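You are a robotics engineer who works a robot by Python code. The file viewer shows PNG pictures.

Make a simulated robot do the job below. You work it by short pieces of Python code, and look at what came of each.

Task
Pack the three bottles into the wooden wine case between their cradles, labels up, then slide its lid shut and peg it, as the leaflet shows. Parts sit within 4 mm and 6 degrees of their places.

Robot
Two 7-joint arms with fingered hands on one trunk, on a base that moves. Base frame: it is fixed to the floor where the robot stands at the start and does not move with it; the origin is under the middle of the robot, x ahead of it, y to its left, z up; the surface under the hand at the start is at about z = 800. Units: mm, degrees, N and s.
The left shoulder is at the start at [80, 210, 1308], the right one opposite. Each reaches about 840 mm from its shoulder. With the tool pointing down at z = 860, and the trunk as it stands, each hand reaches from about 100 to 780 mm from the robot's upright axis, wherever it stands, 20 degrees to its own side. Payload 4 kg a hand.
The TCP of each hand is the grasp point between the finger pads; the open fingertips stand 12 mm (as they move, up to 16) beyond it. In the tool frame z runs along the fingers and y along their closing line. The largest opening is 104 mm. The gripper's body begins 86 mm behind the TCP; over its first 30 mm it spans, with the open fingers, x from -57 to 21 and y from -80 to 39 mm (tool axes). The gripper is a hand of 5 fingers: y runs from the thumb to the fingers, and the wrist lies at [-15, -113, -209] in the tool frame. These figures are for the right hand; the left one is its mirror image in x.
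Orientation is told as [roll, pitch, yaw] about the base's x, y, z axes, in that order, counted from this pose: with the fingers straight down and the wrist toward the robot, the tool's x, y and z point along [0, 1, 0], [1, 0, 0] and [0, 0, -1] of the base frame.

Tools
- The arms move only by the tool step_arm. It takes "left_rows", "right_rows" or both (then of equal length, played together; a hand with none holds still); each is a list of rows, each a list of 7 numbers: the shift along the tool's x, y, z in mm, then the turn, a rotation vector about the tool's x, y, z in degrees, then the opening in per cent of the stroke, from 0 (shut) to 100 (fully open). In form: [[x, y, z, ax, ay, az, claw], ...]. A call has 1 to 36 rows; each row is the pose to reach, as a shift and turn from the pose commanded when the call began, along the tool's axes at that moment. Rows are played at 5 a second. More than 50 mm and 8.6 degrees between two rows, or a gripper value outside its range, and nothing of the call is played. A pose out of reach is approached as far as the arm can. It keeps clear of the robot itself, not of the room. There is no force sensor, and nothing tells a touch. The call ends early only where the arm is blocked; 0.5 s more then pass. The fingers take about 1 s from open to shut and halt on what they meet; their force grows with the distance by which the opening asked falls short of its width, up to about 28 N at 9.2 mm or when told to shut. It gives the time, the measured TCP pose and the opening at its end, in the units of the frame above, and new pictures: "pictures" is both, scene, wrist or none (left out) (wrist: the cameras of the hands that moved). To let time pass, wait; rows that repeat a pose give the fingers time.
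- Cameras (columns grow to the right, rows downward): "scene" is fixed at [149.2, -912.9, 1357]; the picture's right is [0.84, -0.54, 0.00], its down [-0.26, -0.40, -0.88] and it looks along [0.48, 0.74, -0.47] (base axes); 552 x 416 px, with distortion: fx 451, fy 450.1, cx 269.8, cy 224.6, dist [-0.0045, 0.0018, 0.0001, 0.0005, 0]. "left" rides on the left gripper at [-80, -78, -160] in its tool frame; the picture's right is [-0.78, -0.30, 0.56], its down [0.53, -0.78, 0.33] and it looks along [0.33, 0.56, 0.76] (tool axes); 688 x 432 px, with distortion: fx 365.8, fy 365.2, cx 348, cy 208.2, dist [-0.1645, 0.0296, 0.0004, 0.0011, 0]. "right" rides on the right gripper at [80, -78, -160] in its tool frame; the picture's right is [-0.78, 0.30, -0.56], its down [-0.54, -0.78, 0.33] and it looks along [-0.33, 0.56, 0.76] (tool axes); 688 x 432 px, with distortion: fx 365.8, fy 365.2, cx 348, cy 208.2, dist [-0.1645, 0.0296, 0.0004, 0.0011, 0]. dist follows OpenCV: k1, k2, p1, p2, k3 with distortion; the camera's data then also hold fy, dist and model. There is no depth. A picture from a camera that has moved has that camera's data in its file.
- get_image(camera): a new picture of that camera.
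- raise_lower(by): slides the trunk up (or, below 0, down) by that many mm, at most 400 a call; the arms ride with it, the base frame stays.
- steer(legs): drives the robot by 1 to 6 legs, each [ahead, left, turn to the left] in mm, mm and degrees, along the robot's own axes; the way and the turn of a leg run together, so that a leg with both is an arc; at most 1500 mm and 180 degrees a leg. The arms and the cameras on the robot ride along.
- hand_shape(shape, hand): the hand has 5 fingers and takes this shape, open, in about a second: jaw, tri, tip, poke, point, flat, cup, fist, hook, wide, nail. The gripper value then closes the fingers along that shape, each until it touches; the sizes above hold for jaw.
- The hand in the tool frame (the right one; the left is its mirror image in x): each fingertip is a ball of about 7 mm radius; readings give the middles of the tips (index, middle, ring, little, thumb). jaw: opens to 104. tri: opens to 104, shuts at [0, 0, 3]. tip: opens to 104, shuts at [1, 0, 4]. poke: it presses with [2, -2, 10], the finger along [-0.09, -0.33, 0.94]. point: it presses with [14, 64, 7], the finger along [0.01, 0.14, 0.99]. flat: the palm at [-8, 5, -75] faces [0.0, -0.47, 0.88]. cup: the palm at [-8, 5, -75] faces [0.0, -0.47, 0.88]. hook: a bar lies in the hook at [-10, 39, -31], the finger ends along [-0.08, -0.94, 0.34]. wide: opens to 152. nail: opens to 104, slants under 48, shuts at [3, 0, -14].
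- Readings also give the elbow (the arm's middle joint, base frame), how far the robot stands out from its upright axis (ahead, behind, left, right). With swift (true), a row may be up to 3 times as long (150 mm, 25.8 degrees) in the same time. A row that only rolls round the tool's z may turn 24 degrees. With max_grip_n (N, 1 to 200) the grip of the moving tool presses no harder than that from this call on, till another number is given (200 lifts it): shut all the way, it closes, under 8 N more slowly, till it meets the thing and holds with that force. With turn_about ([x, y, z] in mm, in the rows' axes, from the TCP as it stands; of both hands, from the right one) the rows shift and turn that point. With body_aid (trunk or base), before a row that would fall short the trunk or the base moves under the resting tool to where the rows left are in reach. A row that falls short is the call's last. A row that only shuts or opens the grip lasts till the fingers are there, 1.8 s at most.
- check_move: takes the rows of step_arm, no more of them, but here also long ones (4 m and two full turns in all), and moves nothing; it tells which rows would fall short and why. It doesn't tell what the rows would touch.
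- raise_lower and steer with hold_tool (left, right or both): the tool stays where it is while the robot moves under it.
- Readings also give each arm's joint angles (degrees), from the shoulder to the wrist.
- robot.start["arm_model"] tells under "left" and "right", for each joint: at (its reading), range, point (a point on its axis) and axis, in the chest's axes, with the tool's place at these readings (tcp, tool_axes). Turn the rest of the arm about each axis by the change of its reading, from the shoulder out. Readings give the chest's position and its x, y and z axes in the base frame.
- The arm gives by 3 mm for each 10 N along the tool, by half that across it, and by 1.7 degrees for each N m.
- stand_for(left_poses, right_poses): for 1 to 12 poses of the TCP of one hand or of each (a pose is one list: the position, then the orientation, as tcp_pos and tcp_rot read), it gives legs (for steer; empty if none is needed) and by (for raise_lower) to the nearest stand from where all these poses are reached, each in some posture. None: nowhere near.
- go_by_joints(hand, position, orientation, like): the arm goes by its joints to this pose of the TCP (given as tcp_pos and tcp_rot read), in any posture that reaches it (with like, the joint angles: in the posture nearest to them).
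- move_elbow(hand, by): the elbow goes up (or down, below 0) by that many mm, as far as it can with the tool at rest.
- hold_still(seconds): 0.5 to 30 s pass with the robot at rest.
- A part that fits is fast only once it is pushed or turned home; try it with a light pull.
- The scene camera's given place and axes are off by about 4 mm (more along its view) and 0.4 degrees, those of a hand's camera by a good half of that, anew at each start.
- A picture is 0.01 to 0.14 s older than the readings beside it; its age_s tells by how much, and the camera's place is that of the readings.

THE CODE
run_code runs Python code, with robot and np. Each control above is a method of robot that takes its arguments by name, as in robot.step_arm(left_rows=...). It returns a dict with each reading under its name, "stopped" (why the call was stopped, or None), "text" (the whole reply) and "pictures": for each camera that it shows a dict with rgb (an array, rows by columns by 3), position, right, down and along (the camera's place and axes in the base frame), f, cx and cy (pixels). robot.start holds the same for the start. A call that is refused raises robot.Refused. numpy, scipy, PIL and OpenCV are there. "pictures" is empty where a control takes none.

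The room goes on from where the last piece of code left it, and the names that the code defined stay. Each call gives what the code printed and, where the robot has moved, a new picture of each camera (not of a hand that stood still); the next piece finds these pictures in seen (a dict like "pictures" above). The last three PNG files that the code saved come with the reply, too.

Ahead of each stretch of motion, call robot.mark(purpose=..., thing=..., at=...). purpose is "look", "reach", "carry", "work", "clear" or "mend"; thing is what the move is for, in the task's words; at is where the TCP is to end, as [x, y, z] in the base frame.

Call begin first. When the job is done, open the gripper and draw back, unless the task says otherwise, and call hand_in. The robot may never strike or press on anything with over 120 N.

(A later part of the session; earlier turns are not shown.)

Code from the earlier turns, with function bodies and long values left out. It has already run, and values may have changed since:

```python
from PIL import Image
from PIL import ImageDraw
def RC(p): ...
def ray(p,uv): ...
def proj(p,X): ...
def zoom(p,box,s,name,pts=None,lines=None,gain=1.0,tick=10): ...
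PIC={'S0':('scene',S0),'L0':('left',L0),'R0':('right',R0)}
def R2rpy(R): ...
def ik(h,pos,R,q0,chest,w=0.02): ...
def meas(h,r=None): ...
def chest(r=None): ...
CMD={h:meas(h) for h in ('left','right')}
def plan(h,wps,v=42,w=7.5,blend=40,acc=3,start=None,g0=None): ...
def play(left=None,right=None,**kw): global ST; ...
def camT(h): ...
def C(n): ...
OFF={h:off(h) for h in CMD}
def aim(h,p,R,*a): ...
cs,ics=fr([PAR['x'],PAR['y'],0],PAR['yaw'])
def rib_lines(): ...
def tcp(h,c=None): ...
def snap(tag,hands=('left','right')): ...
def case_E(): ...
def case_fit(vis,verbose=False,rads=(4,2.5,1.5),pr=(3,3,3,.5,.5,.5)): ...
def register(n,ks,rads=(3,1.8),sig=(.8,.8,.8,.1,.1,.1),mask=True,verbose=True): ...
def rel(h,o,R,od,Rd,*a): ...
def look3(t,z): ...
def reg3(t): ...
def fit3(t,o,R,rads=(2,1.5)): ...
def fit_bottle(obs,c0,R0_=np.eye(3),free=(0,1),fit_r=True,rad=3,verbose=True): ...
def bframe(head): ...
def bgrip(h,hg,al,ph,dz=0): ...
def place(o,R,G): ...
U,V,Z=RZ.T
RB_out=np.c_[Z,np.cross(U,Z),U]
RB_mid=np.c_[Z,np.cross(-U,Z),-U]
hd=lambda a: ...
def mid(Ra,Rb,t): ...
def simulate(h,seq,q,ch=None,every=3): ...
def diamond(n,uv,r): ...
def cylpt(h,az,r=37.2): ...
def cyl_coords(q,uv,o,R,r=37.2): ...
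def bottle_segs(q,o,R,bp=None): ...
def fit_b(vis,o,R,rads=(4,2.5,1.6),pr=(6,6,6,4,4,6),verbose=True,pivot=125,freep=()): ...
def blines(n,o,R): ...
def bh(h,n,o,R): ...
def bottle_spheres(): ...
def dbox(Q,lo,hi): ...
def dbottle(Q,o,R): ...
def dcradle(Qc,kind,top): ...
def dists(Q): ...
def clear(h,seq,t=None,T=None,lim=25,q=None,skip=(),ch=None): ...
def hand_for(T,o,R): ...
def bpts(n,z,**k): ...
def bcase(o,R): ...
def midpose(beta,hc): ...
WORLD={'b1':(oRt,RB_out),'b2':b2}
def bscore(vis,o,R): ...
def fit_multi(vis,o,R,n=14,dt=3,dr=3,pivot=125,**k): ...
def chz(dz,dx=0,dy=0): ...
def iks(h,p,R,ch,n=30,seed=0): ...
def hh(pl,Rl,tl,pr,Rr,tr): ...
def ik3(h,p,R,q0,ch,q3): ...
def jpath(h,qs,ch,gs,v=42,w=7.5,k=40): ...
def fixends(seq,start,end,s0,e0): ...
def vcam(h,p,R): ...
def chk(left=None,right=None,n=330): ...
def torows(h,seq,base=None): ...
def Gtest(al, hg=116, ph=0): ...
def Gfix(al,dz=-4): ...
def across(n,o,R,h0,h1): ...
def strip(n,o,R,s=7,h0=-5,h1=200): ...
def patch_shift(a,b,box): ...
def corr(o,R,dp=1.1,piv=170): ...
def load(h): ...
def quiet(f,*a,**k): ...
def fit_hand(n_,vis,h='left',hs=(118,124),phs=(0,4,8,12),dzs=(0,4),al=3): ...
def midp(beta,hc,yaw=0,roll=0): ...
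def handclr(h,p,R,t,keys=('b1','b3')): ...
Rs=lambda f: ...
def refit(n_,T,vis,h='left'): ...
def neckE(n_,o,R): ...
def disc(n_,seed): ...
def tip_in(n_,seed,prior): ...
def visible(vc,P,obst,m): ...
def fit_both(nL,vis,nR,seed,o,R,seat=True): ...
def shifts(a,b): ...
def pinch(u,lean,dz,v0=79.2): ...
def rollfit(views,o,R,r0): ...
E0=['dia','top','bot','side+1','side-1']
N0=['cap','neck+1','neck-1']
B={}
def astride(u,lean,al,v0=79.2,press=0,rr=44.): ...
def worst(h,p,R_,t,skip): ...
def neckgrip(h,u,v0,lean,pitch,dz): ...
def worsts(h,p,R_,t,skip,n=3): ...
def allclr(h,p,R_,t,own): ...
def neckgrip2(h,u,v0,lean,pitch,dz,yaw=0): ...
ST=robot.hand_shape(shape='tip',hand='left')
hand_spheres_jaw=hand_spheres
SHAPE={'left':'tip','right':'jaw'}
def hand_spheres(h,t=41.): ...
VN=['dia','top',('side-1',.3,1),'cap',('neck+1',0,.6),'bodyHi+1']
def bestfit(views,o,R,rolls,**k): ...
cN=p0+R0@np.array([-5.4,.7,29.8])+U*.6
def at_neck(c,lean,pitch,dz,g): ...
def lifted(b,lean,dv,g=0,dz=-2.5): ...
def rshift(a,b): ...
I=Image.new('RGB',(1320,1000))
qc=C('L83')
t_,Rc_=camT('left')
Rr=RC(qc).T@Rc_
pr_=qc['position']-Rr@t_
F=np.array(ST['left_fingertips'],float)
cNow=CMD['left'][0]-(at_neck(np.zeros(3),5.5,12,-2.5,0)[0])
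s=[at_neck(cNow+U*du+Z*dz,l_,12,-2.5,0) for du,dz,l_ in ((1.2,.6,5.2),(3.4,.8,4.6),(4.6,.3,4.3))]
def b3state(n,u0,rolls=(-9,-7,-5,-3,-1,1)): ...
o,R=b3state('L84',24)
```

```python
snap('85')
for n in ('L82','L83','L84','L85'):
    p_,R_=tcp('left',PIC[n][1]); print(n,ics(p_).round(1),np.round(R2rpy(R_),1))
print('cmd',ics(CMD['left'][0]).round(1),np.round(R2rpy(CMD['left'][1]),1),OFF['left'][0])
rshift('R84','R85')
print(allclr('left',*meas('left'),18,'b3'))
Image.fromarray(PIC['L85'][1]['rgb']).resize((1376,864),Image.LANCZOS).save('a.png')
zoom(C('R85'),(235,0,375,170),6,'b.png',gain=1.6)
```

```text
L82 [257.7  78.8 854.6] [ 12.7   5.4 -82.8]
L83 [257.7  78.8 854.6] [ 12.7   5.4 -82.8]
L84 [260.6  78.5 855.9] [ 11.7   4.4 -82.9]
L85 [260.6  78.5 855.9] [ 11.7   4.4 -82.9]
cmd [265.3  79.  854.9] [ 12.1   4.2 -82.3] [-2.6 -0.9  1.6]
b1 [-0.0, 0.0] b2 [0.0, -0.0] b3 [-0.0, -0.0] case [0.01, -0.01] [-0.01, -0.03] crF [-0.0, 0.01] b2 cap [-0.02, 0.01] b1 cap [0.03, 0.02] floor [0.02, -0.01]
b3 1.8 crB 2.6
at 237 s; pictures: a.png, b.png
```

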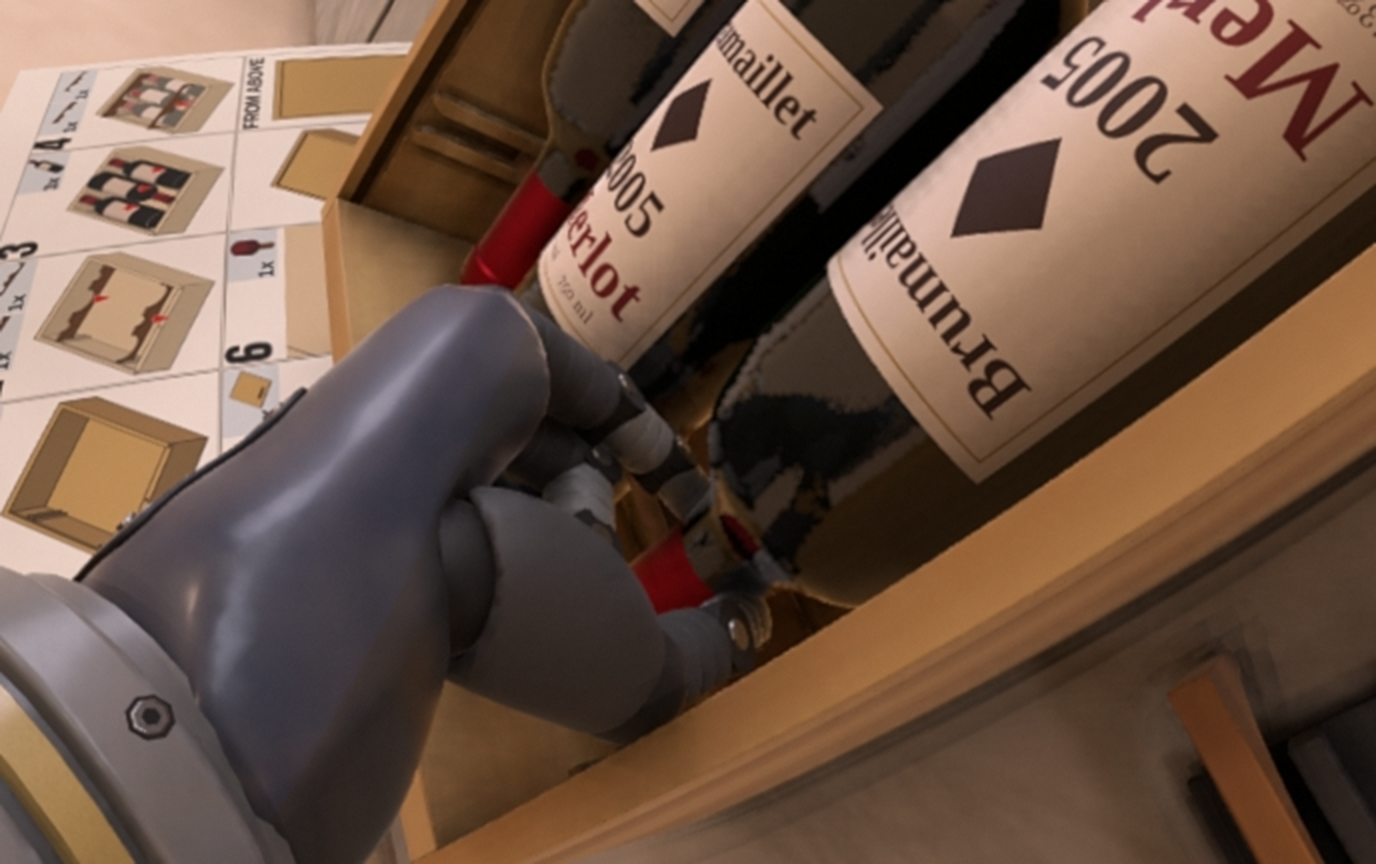

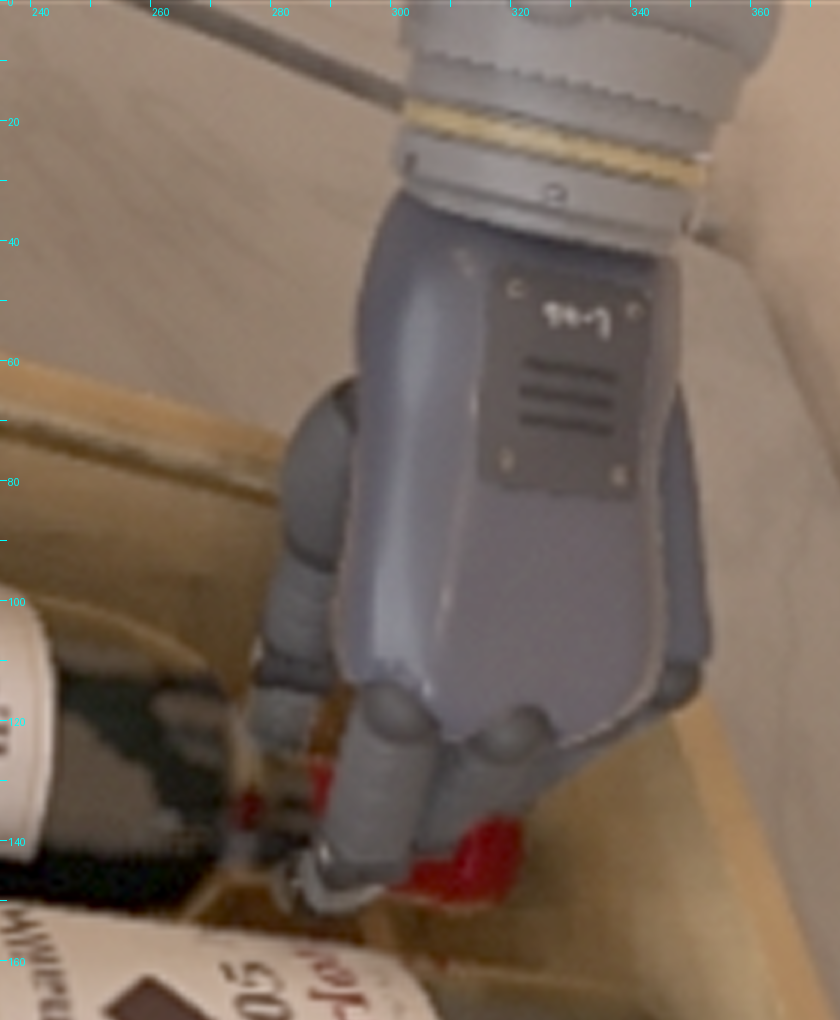

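```python
def draw_hand(n,h,p,R,t,box,s,gain=1.6):
    q=C(n); I=zoom(q,box,s,None,gain=gain,tick=20); d=ImageDraw.Draw(I,'RGBA'); A=hand_spheres(h,t); Q=A[:,:3]@R.T+p; uv=proj(q,Q); dist=(Q-q['position'])@q['along']
    for (a,b),r_,dd in zip(uv,A[:,3],dist):
        if r_<25 and dd>30:
            rr=r_*q['f']/dd*s; x,y=(a-box[0])*s,(b-box[1])*s; d.ellipse([x-rr,y-rr,x+rr,y+rr],outline=(0,255,0,110))
    return I
p76,R76_=tcp('left',PIC['L76'][1])
I=Image.new('RGB',(1400,1000))
I.paste(zoom(C('R76'),(230,0,370,100),5,None,gain=1.8),(0,0)); I.paste(draw_hand('R76','left',p76,R76_,59,(230,0,370,100),5),(0,500))
I.paste(zoom(C('L76'),(200,110,410,260),3.33,None,gain=1.8),(700,0)); I.paste(draw_hand('L76','left',p76,R76_,59,(200,110,410,260),3.33),(700,500)); I.save('a.png')
I=Image.new('RGB',(1400,700)); ps,Rs=tcp('left',PIC['L83'][1])
I.paste(zoom(C('S83'),(245,125,325,205),8.7,None,gain=1.8),(0,0)); I.paste(draw_hand('S83','left',ps,Rs,18,(245,125,325,205),8.7),(700,0)); I.save('b.png')
```

```text
at 237 s; pictures: a.png, b.png
```

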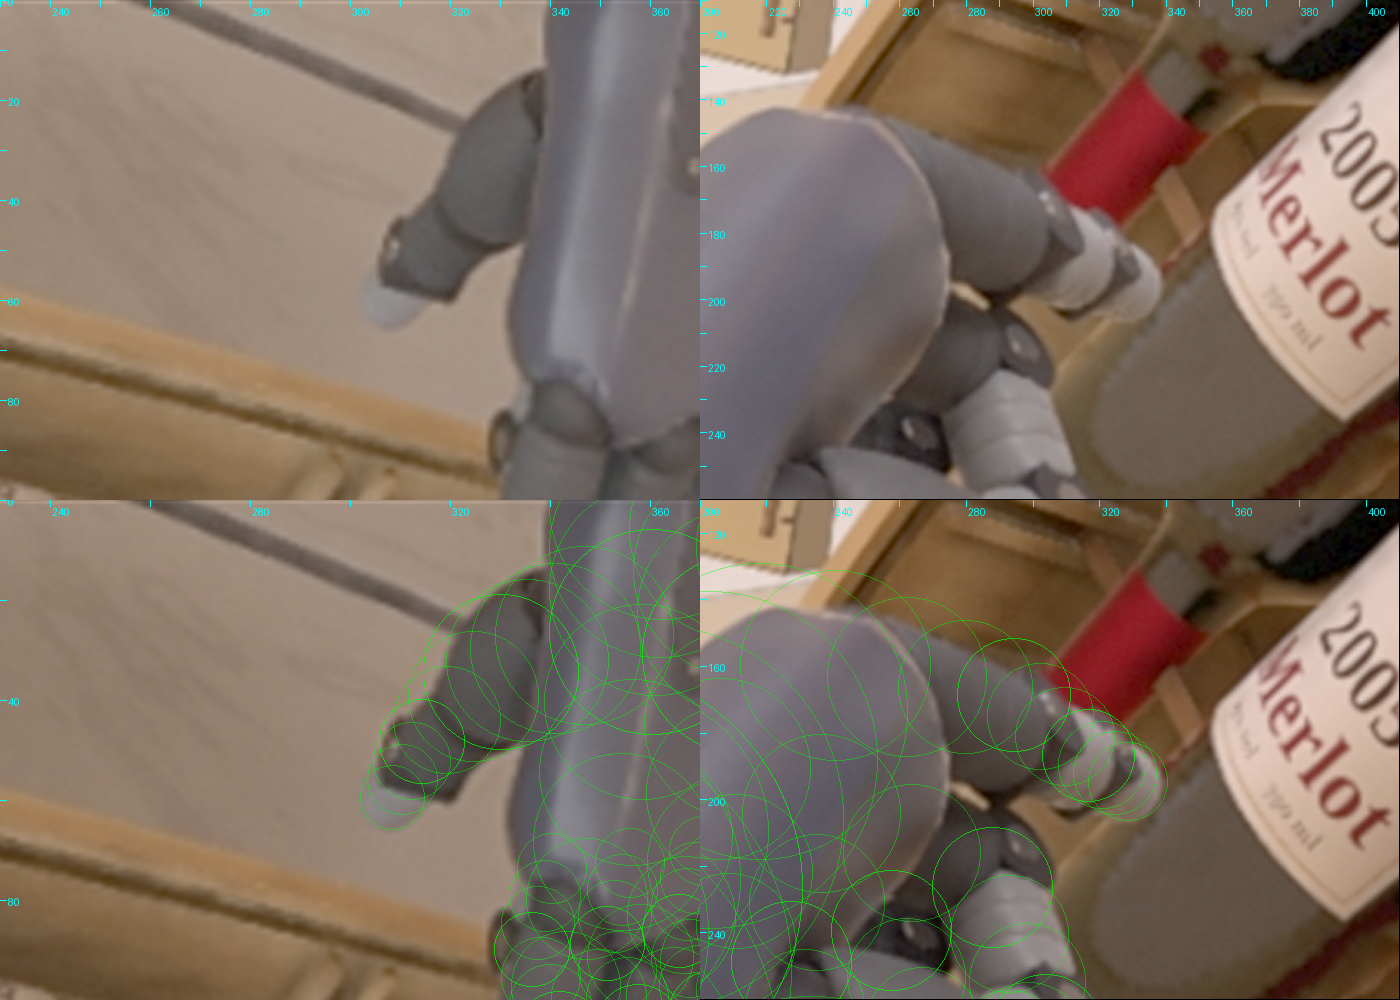

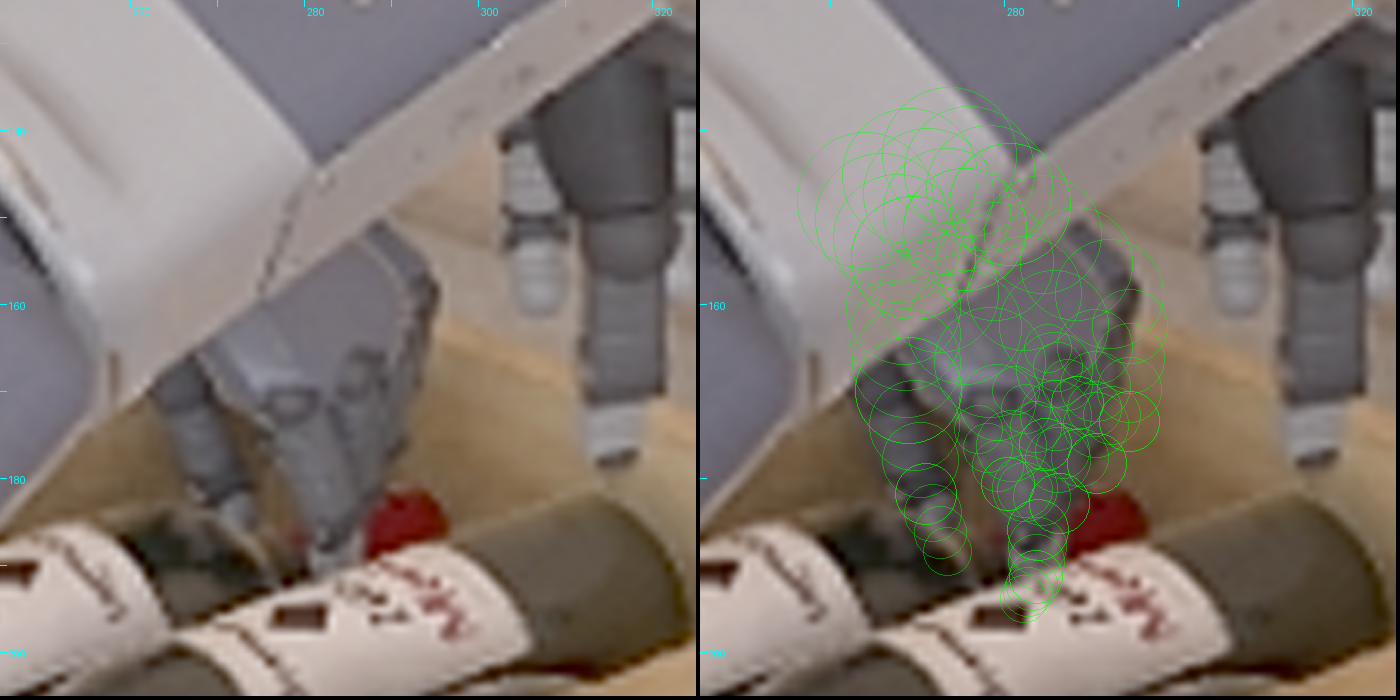

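```python
zoom(C('L76'),(220,130,380,320),6,'a.png',gain=1.9,tick=10)
def toolpt(n,uv,x):
    q=PIC[n][1]; p,R=tcp('left',q); o=R.T@(q['position']-p); d=R.T@np.ravel(ray(q,uv)); return (o+d*(x-o[0])/d[0]).round(1)
for nm,uv,x in (('idx pip',(306,172),-12),('idx dip',(326,187),-8),('mid pip',(296,214),2),('mid dip',(305,256),1)):
    try: print(nm,toolpt('L76',uv,x),toolpt('L76',uv,x+3))
    except Exception as e: print(e)
```

```text
matmul: Input operand 1 has a mismatch in its core dimension 0, with gufunc signature (n?,k),(k,m?)->(n?,m?) (size 6 is different from 3)
matmul: Input operand 1 has a mismatch in its core dimension 0, with gufunc signature (n?,k),(k,m?)->(n?,m?) (size 6 is different from 3)
matmul: Input operand 1 has a mismatch in its core dimension 0, with gufunc signature (n?,k),(k,m?)->(n?,m?) (size 6 is different from 3)
matmul: Input operand 1 has a mismatch in its core dimension 0, with gufunc signature (n?,k),(k,m?)->(n?,m?) (size 6 is different from 3)
at 237 s; pictures: a.png
```

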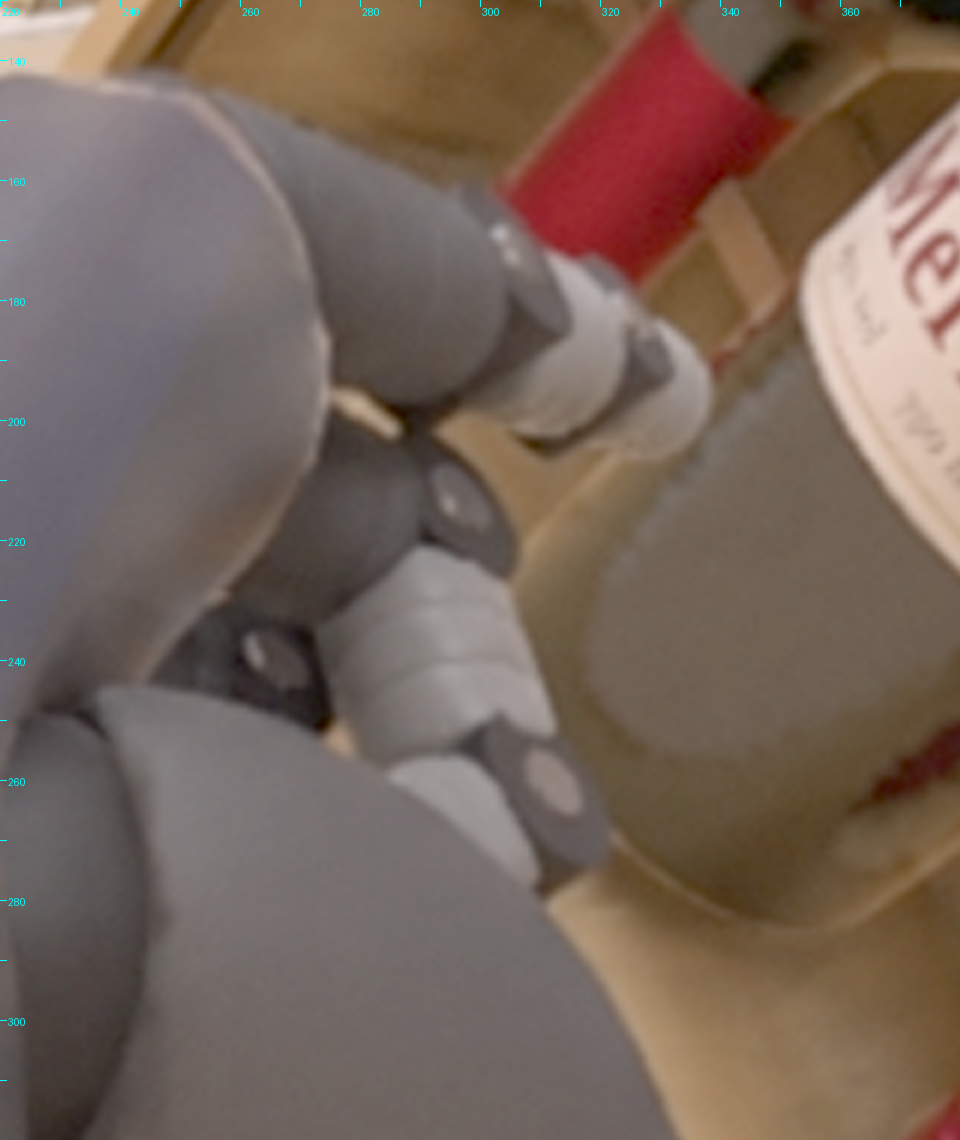

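```python
def toolpt(n,uv,x):
    q=PIC[n][1]; p,R=tcp('left',q); o,d=ray(q,uv); o=R.T@(o-p); d=R.T@d; return (o+d*(x-o[0])/d[0]).round(1)
for nm,uv,x in (('idx pip',(305,171),-14),('idx dip',(326,183),-10),('mid pip',(297,214),0),('mid dip',(312,260),-1),('ring pip',(266,240),17)):
    print(nm,toolpt('L76',uv,x),toolpt('L76',uv,x+3))
```

```text
idx pip [-14.   41.8 -41.2] [-11.   47.2 -35.8]
idx dip [-10.   50.3 -15.4] [-7.  55.8 -9.2]
mid pip [  0.   26.3 -36.8] [  3.   30.1 -32.2]
mid dip [ -1.   -0.5 -36.7] [  2.    2.4 -32. ]
ring pip [ 17.   19.1 -43.2] [ 20.   22.1 -39.6]
at 237 s; pictures: none, as the robot has not moved
```

```python
I=Image.new('RGB',(1500,1000))
I.paste(zoom(C('L83'),(250,150,400,350),5,None,gain=1.9,tick=10),(0,0))
I.paste(zoom(C('R83'),(330,130,480,330),5,None,gain=1.5,tick=10),(750,0)); I.save('a.png')
zoom(C('L76'),(200,120,560,432),3,'b.png',gain=1.7,tick=20)
```

```text
at 237 s; pictures: a.png, b.png
```

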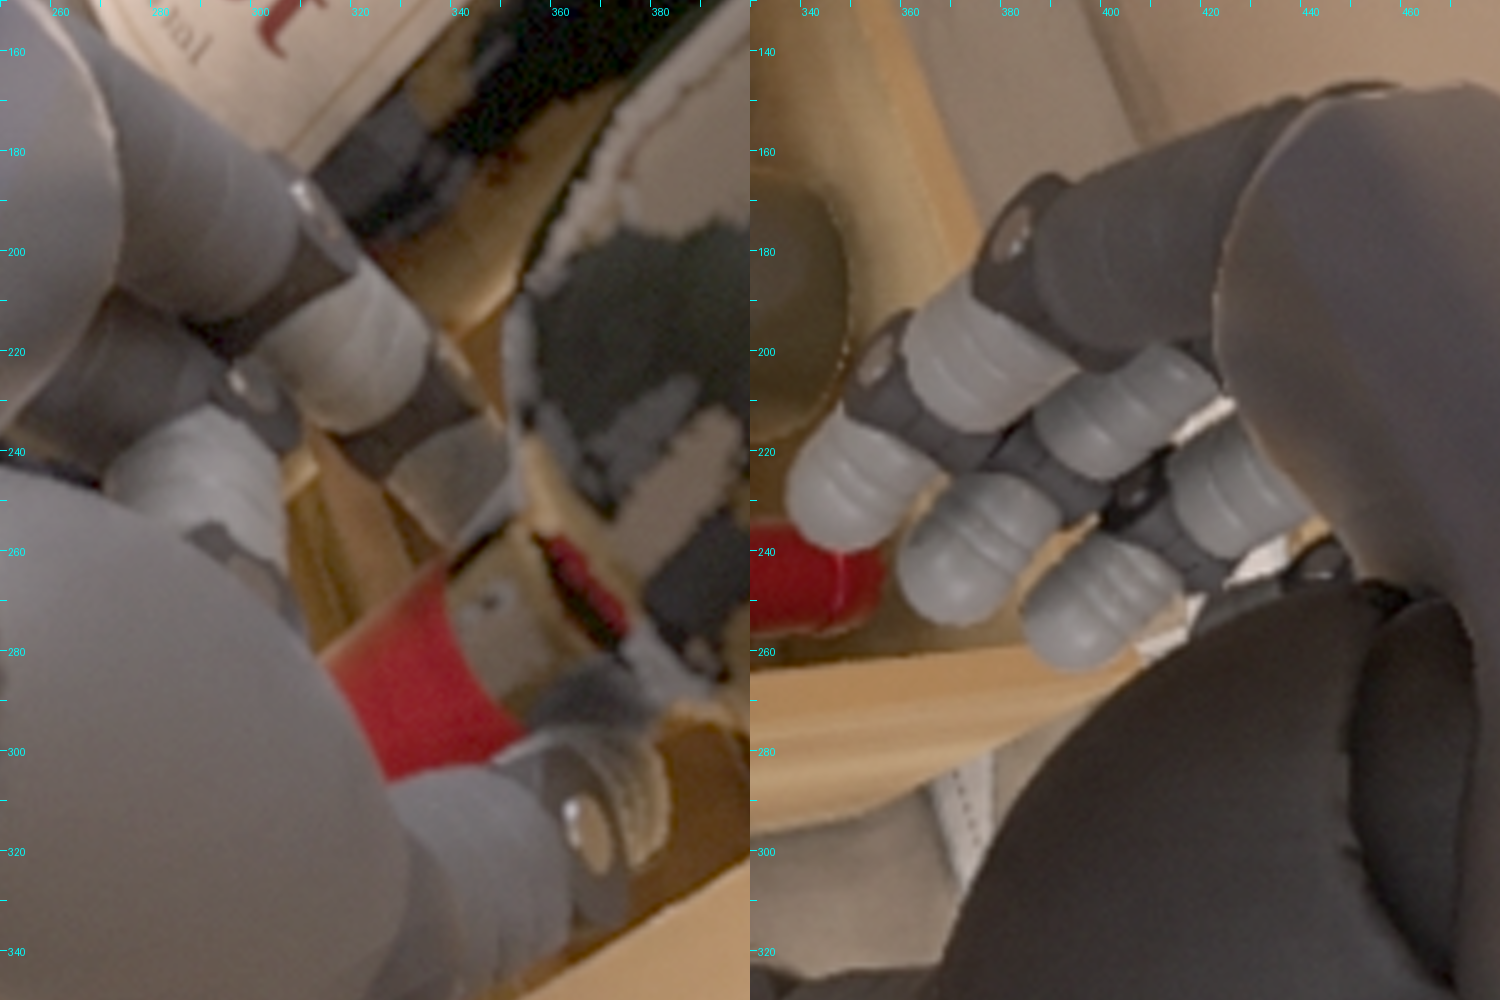

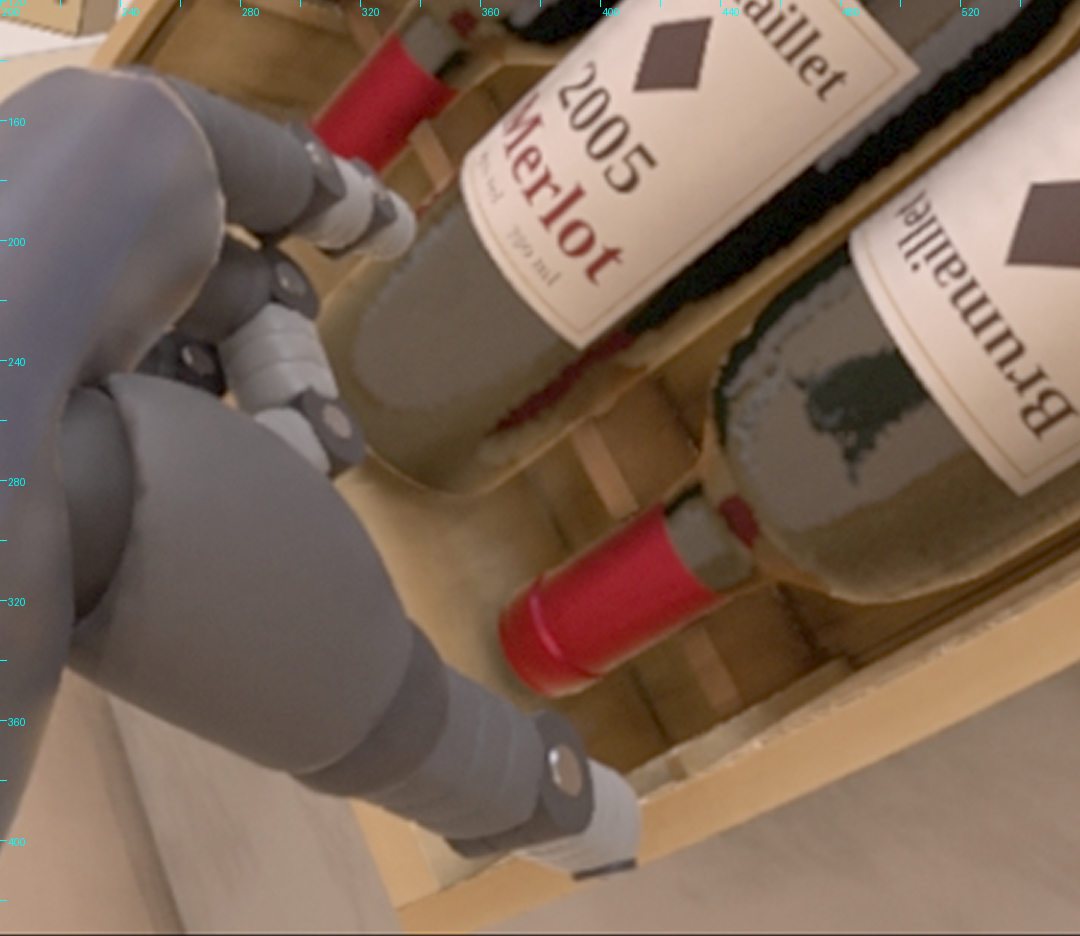

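```python
for n,nm,uv,xs in (('L83','pip',(312,191),(-16,-14,-12)),('L83','dip',(341,225),(-12,-10,-8)),('L76','pip',(305,171),(-14,-12,-10,-8)),('L76','dip',(326,183),(-12,-10,-8,-6)),('L83','mid pip',(299,228),(-4,-2,0)),('L83','mid dip',(299,268),(-4,-2,0)),('L83','th ip',(367,316),(-11,-9,-7)),('L76','th ip',(388,377),(-11,-9,-7))):
    print(n,nm,[toolpt(n,uv,x).tolist() for x in xs])
def toolptR(n,uv,x):
    q=PIC[n][1]; p,R=tcp('right',q); o,d=ray(q,uv); o=R.T@(o-p); d=R.T@d; return (o+d*(x-o[0])/d[0]).round(1)
for nm,uv in (('pip',(382,176)),('dip',(356,202))): print('R jaw t=30',nm,[toolptR('R83',uv,x).tolist() for x in (13,15,17,19)])
print('tip centre',toolpt('L76',(327,194),-4),toolpt('L76',(327,194),0),toolptR('R83',(349,228),5.5))
```

```text
L83 pip [[-16.0, 25.8, -44.2], [-14.0, 29.0, -40.6], [-12.0, 32.3, -37.0]]
L83 dip [[-12.0, 18.3, -19.4], [-10.0, 21.1, -15.3], [-8.0, 23.9, -11.2]]
L76 pip [[-14.0, 41.8, -41.2], [-12.0, 45.4, -37.6], [-10.0, 49.1, -34.0], [-8.0, 52.7, -30.5]]
L76 dip [[-12.0, 46.7, -19.5], [-10.0, 50.3, -15.4], [-8.0, 54.0, -11.3], [-6.0, 57.6, -7.2]]
L83 mid pip [[-4.0, 12.5, -44.4], [-2.0, 14.9, -41.4], [0.0, 17.2, -38.3]]
L83 mid dip [[-4.0, -10.0, -52.1], [-2.0, -8.3, -49.3], [0.0, -6.5, -46.4]]
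L83 th ip [[-11.0, -30.7, -23.4], [-9.0, -29.3, -19.5], [-7.0, -28.0, -15.5]]
L76 th ip [[-11.0, -57.0, -23.8], [-9.0, -56.5, -19.9], [-7.0, -55.9, -16.0]]
R jaw t=30 pip [[13.0, 46.3, -29.9], [15.0, 42.7, -33.7], [17.0, 39.0, -37.5], [19.0, 35.4, -41.3]]
R jaw t=30 dip [[13.0, 37.2, -10.8], [15.0, 33.8, -15.1], [17.0, 30.5, -19.5], [19.0, 27.1, -23.8]]
tip centre [-4.  50.7 -6.7] [ 0.  57.4  1.3] [ 5.5 29.   2.1]
at 237 s; pictures: none, as the robot has not moved
```

```python
hand_spheres_old=hand_spheres
def hand_spheres(h,t=41.):
    if SHAPE[h]=='jaw': return hand_spheres_jaw(h,t)
    out=[]
    def chain(pts,rs,n=4):
        for a,b,ra,rb in zip(pts[:-1],pts[1:],rs[:-1],rs[1:]):
            for s in np.linspace(0,1,n+1): out.append(np.r_[np.array(a)*(1-s)+np.array(b)*s,ra*(1-s)+rb*s])
    bu=2.5*max(0,1-((t-39)/21)**2)
    chain([(-9,27,-85),(-4,29+(t-18.9)*.32+bu,-40),(-1,21+(t-18.9)*.73+bu,-15.3),(0,t,3.5)],[12,10.5,9,7.2])
    for x,dz in ((9,0),(26,-6),(40,-14)): chain([(x+2,27,-85),(x,26,-37+dz),(x,-1,-37+dz),(x-2,-3,-59+dz)],[11,10,9,7.2])
    chain([(0,-t,2.5),(0,-29.3-(t-16.7)*.63,-19.5),(-1,-33-(t-17)*.3,-48),(-1,-28-(t-17)*.18,-68),(0,-22-(t-8)*.1,-88)],[7.5,10.5,14,20,18])
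    for x in (-5,20,42): chain([(x,22,-88),(x*.8,-10,-110),(x*.7+3,-35,-118)],[16,18,20],3)
    chain([(15,-50,-126),(15,-113,-209)],[44,46],3); out.append(np.r_[-80,-78,-166,26]); out.append(np.r_[-55,-82,-168,14])
    A=np.array(out)
    if h=='right': A[:,0]*=-1
    return A
I=Image.new('RGB',(1440,624)); I.paste(draw_hand('L76','left',p76,R76_,59.5,(200,120,560,432),2),(0,0)); I.paste(draw_hand('L83','left',ps,Rs,17.8,(200,120,560,432),2),(720,0)); I.save('a.png')
WORLD['b3']=(cs(21.7,79,851.3),RB_out)
def bodyclr(h,p,R_,t,own,n=3):
    A=hand_spheres(h,t); Q=A[:,:3]@R_.T+p; dd=dists(Q); mm={k:(v-A[:,3]) for k,v in dd.items()}
    tipish=(A[:,2]>-10)&(np.abs(A[:,0])<15); mm[own]=np.where(tipish,99,mm[own])
    Qc=ics(Q); Qc[:,1]=np.abs(Qc[:,1]); mm['rib']=np.minimum(dbox(Qc,(262.7,117.7,800),(285,125,897)),dbox(Qc,(55.7,117.7,800),(78,125,897)))-A[:,3]
    ks=sorted(mm,key=lambda k:mm[k].min())[:n]; return ' '.join('%s %.1f@%d,%d'%(k,mm[k].min(),*A[mm[k].argmin(),1:3]) for k in ks)
for u in (41,90):
  for off_,l0,l1 in ((4,44,35),(8,40,31),(12,36,27)):
    t=np.sqrt(42**2-off_**2); tO=np.sqrt(46**2-off_**2)
    for l_,tt in ((l0,tO),(l1,t),(l1,tO)):
        p,R_=neckgrip('left',u,79,l_,0,-3-off_); print(u,off_,l_,round(tt),bodyclr('left',p,R_,tt,'b3'))
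```

```text
41 4 44 46 b2 -4.6@39,-40 b3 -2.0@-1,-37 wallF 4.3@27,-85
41 4 35 42 b3 -2.0@-1,-37 b2 2.6@38,-40 wallL 4.9@-41,2
41 4 35 46 b3 -2.0@-1,-37 b2 1.5@39,-40 wallL 1.6@-45,2
41 8 40 45 b2 -2.6@39,-40 b3 2.0@-1,-37 wallF 5.9@30,-73
41 8 31 41 b3 0.0@40,-10 wallL 5.6@-41,2 b2 6.0@39,-27
41 8 31 45 b3 2.0@-1,-37 wallL 2.1@-45,2 b2 4.1@41,-27
41 12 36 44 b2 0.9@40,-27 b3 4.1@42,-10 wallF 7.3@30,-73
41 12 27 40 b3 1.4@39,-10 wallL 6.4@-40,2 wallF 8.9@32,-62
41 12 27 44 wallL 2.7@-44,2 b3 4.1@42,-10 b2 6.8@41,-21
90 4 44 46 b2 -14.9@26,-51 b3 -2.0@-1,-37 crF 5.3@39,-40
90 4 35 42 b2 -5.1@26,-51 b3 -2.0@-1,-37 wallL 4.9@-41,2
90 4 35 46 b2 -5.1@26,-51 b3 -2.0@-1,-37 wallL 1.6@-45,2
90 8 40 45 b2 -9.1@26,-51 b3 2.0@-1,-37 crF 7.0@41,-27
90 8 31 41 b2 -0.1@26,-43 b3 0.0@40,-10 wallL 5.6@-41,2
90 8 31 45 b2 -0.1@26,-43 b3 2.0@-1,-37 wallL 2.1@-45,2
90 12 36 44 b2 -4.0@26,-43 b3 4.1@42,-10 wallL 8.0@-44,2
90 12 27 40 b3 1.4@39,-10 b2 5.5@26,-43 wallL 6.4@-40,2
90 12 27 44 wallL 2.7@-44,2 b3 4.1@42,-10 b2 4.4@41,-15
at 237 s; pictures: a.png
```

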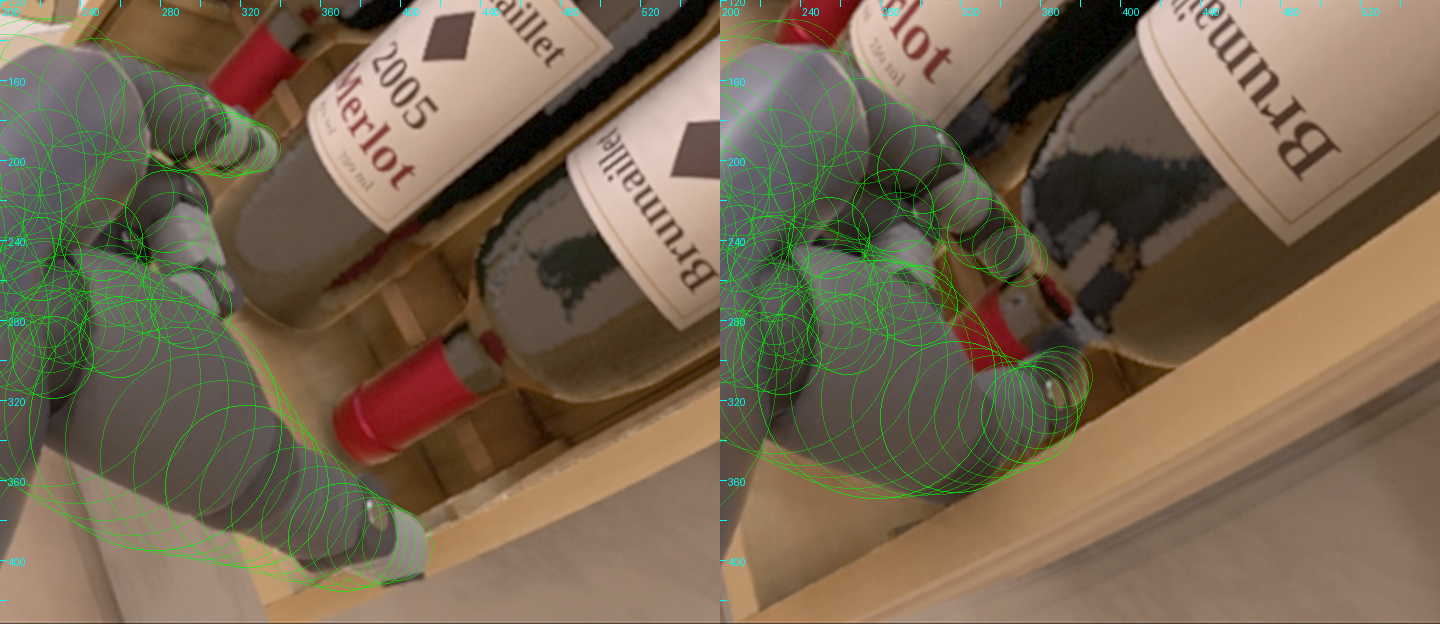

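```python
qL=np.array(ST['left_joint angles']); print([j['range'] for j in robot.start['arm_model']['left']['joints']] if 'joints' in robot.start['arm_model']['left'] else robot.start['arm_model']['left'].keys())
for nm,u,v0,off_,ls,pt in (('b2',256,-1,8,(5,-5),12),('b3',41,79,12,(35,25),0),('b3',41,79,12,(35,25),-5),('b1',40,-80.7,12,(-25,-34),0),('b1',40,-80.7,9,(-30,-38),0)):
    t=np.sqrt(42**2-off_**2); tO=np.sqrt(46**2-off_**2)
    for l_,tt in ((ls[0],tO),(ls[1],t),(ls[1],tO)):
        p,R_=neckgrip('left',u,v0,l_,pt,-3-off_); q,e=ik('left',p,R_,qL,chest()); print(nm,off_,l_,round(tt),bodyclr('left',p,R_,tt,nm),'| q',q.round(0),round(e,1))
```

```text
dict_keys(['at', 'range', 'point', 'axis', 'slides', 'tcp', 'tool_axes'])
b2 8 5 45 b2 3.0@43,-10 crB 5.9@45,3 b1 13.2@45,3 | q [-32.  54.  46.  33.  -5. -63. -89.] 0.0
b2 8 -5 41 b2 0.2@40,-10 crB 6.1@-41,2 b3 13.0@-44,-19 | q [-31.  51.  52.  37.   6. -64. -99.] 0.0
b2 8 -5 45 b2 3.0@43,-10 crB 6.0@-45,2 b3 11.1@-46,-14 | q [-31.  51.  52.  37.   6. -64. -99.] 0.0
b3 12 35 44 b2 1.5@40,-27 b3 4.1@42,-10 wallL 7.4@-44,2 | q [-63.  30.  41.  75. -18. -97. -59.] 0.0
b3 12 25 40 b3 1.4@39,-10 wallL 5.4@-40,2 rib 9.0@-41,-3 | q [-63.  25.  44.  82.  -7. -95. -62.] 0.0
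b3 12 25 44 wallL 1.6@-44,2 b3 4.1@42,-10 rib 7.4@-45,-8 | q [-63.  25.  44.  82.  -7. -95. -62.] 0.0
b3 12 35 44 b2 1.5@40,-27 b3 4.1@42,-10 wallL 7.4@-44,2 | q [-61.  33.  43.  71. -18. -99. -58.] 0.0
b3 12 25 40 b3 1.4@39,-10 wallL 5.4@-40,2 rib 8.2@-43,-14 | q [-61.  29.  47.  79.  -8. -97. -63.] 0.0
b3 12 25 44 wallL 1.6@-44,2 b3 4.1@42,-10 rib 6.5@-46,-14 | q [-61.  29.  47.  79.  -8. -97. -63.] 0.0
b1 12 -25 44 wallR -0.2@44,3 b2 0.6@-46,-19 b1 3.9@42,-10 | q [-69.  21.  58.  71.  44. -67. -86.] 0.0
b1 12 -34 40 b2 -2.7@-43,-26 b1 1.2@39,-10 wallF 3.6@-32,-68 | q [ -75.   29.   83.   67.   44.  -75. -103.] 0.0
b1 12 -34 44 b2 -4.9@-45,-26 wallF 3.5@-32,-68 b1 3.9@42,-10 | q [ -75.   29.   83.   67.   44.  -75. -103.] 0.0
b1 9 -30 45 b2 -2.5@-45,-26 wallR 0.4@45,3 b1 2.9@-1,-37 | q [-71.  22.  66.  68.  49. -69. -94.] 0.0
b1 9 -38 41 wallL -7.9@-92,-181 b2 -6.0@-42,-33 b1 0.2@39,-10 | q [ -74.   32.   89.   64.   44.  -79. -110.] 0.0
b1 9 -38 45 b2 -7.9@-44,-33 wallL -7.9@-92,-181 b1 2.9@43,-10 | q [ -74.   32.   89.   64.   44.  -79. -110.] 0.0
at 237 s; pictures: none, as the robot has not moved
```

```python
print(robot.start['arm_model']['left']['range'])
OFF['left']=(np.array([-2.2,-.5,1.5]),OFF['left'][1])
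def ng(u,v0,lean,pitch,dz,*a): return aim('left',*neckgrip('left',u,v0,lean,pitch,dz),*a)
s=[at_neck(cNow+U*.8,6.5,12,-2.5,0),at_neck(cNow+U*.3,7.5,12,-2.5,32)]
s+=plan('left',[ng(257,79,8,12,-36,33,18),ng(256,50,6,12,-56,45,24),ng(256,2,5,12,-52,80,24),ng(256,-1,5,12,-26,80,14)],v=24,blend=12,start=s[-1][:2],g0=32)
true=lambda s,h='left':[(p+OFF[h][0],OFF[h][1]@R,g) for p,R,g in s]
for p,R_,g in true(s)[2:]: print(ics(p).round(0),round(g),bodyclr('left',p,R_,7.5+g*.52,'b3' if ics(p)[1]>60 else 'b1'))
chk(left=s)
```

```text
[[-107.0, 107.0], [-66.0, 124.0], [-147.0, 147.0], [2.0, 147.0], [-164.0, 164.0], [-115.0, 115.0], [-172.0, 172.0]]
[258.  78. 863.] 32 rib 1.7@-34,-19 wallL 3.0@-35,-48 crB 4.0@24,3
[257.  75. 879.] 33 rib 5.1@-34,-19 wallL 6.0@-34,-26 b2 12.0@24,3
[257.  65. 893.] 37 b2 8.9@26,3 wallL 15.3@-35,-19 rib 16.6@-31,-8
[256.  47. 904.] 44 b2 5.3@30,3 b3 27.9@-30,2 wallL 32.8@-38,-19
[256.  27. 906.] 58 b2 4.2@37,3 b3 30.5@-37,2 crB 39.8@37,3
[256.   6. 904.] 74 b2 15.4@45,3 b3 33.0@-45,2 crB 37.5@45,3
[256.  -3. 895.] 80 b2 18.2@49,3 b1 29.0@46,-10 crB 29.4@49,3
[256.  -3. 883.] 80 b2 12.2@49,3 crB 18.1@49,3 b1 21.0@46,-10
[256.  -3. 877.] 80 b2 9.8@-49,2 crB 13.6@49,3 b1 17.9@46,-10
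11 rows: every row is in reach left
at 237 s; pictures: scene
```

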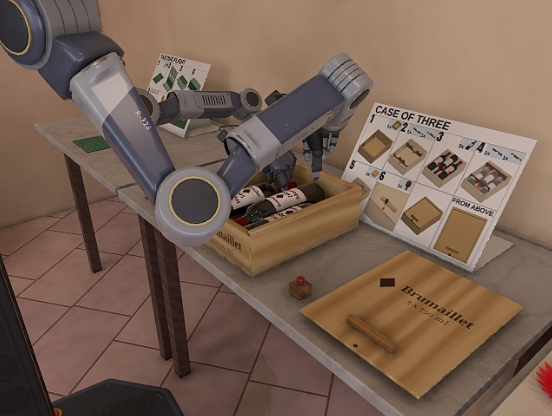

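```python
s=[at_neck(cNow+U*.8,6.5,12,-2.5,0),at_neck(cNow+U*.3,7.5,12,-2.5,32)]
s+=plan('left',[ng(257,78,8,12,-42,33,18),ng(256,50,6,12,-63,45,24),ng(256,2,5,12,-56,80,24),ng(255.5,-1,5,12,-26,80,16),ng(255.5,-1,5,12,-11,80,9)],v=24,blend=12,start=s[-1][:2],g0=32)
robot.mark(purpose='mend',thing='middle bottle (turn its label upright)',at=true(s)[-1][0].round(0).tolist())
play(left=s); snap('86'); print(ST['left_fingertips'])
def lreg(n,ks,h='left'):
    register(n,ks,rads=(4,2.5,1.8)); qc=C(n); t_,Rc_=camT(h); Rr=RC(qc).T@Rc_; return qc['position']-Rr@t_,Rr
p_,R_=tcp('left'); print('tcp',ics(p_).round(1),'wanted',ics(true(s)[-1][0]).round(1)); rshift('R85','R86')
zoom(C('R86'),(150,20,390,280),4,'b.png',gain=1.5,tick=20)
```

```text
t 239.6 stopped None
left [776.6 -74.  861.1] [ 12.1   5.2 -82.2] w 83.2 err [-2.4 -2.3  0.3] [0.29, 0.08, 0.06] q [-33.4  52.6  45.6  35.7  -4.1 -63.4 -88.2] elb [434.7, 48.5, 1118.0]
[[0.4, 47.4, 4.0], [7.4, -4.1, -47.6], [25.6, -6.8, -55.0], [36.5, -8.3, -62.5], [-0.9, -49.7, 3.2]]
tcp [255.9  -2.9 862.2] wanted [255.5  -2.  862.3]
b1 [-0.9, 0.04] b2 [-0.76, -0.33] b3 [-2.2, 0.43] case [-1.2, 0.0] [-1.25, -0.27] crF [-1.32, -0.78] b2 cap [-1.28, -0.38] b1 cap [0.11, 0.2] floor [-0.15, -0.08]
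at 240 s; pictures: scene, left, b.png
```

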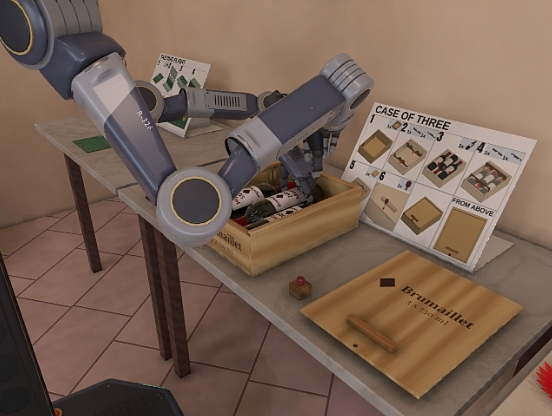

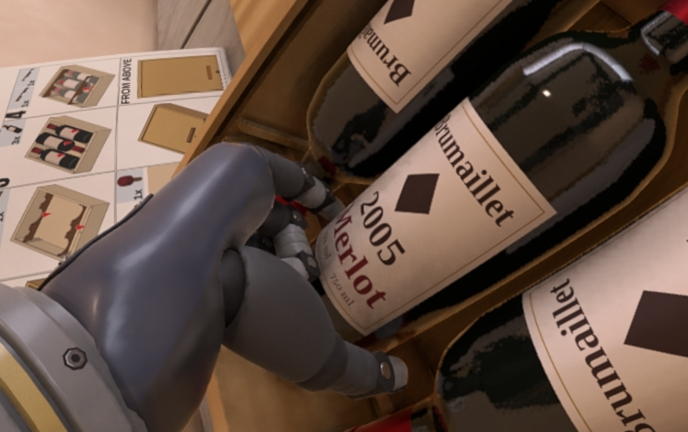

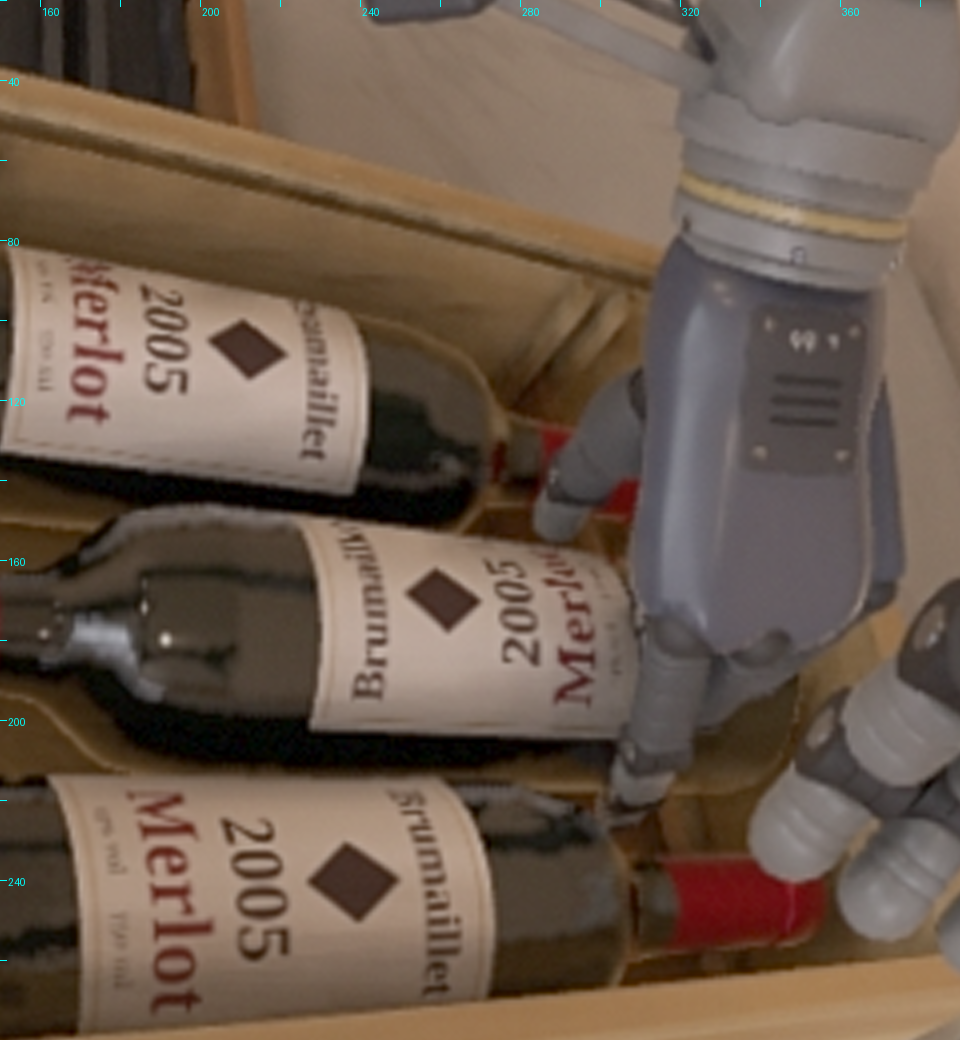

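```python
VB2=['dia','top','bot','side+1','side-1','bodyHi+1','bodyHi-1']
o,R=bestfit({'L86':VB2},B['b2'][0],RB_mid,(-7,-5,-3),pr=(1.5,1.5,2,.25,.25,6)); bh('left','L86',o,R)
zoom(C('L86'),(260,0,688,432),2.4,'a.png',gain=1.5,tick=20,lines=blines('L86',o,R))
print(toolpt('L86',(314,264),1),toolpt('L86',(297,217),1))
zoom(C('L86'),(250,150,370,310),6,'b.png',gain=1.8,tick=10)
```

```text
score 147 base [318.7  -2.9 849.5] top [ 23.7  -0.1 856.1] label roll -3.4
L86 h at tcp 60.3 axis y,z [ 0.5 11.6] dir y,z deg [ -1.  -13.3] label deg 1.9
[  1.   -0.5 -32.9] [  1.   25.4 -36. ]
at 240 s; pictures: a.png, b.png
```

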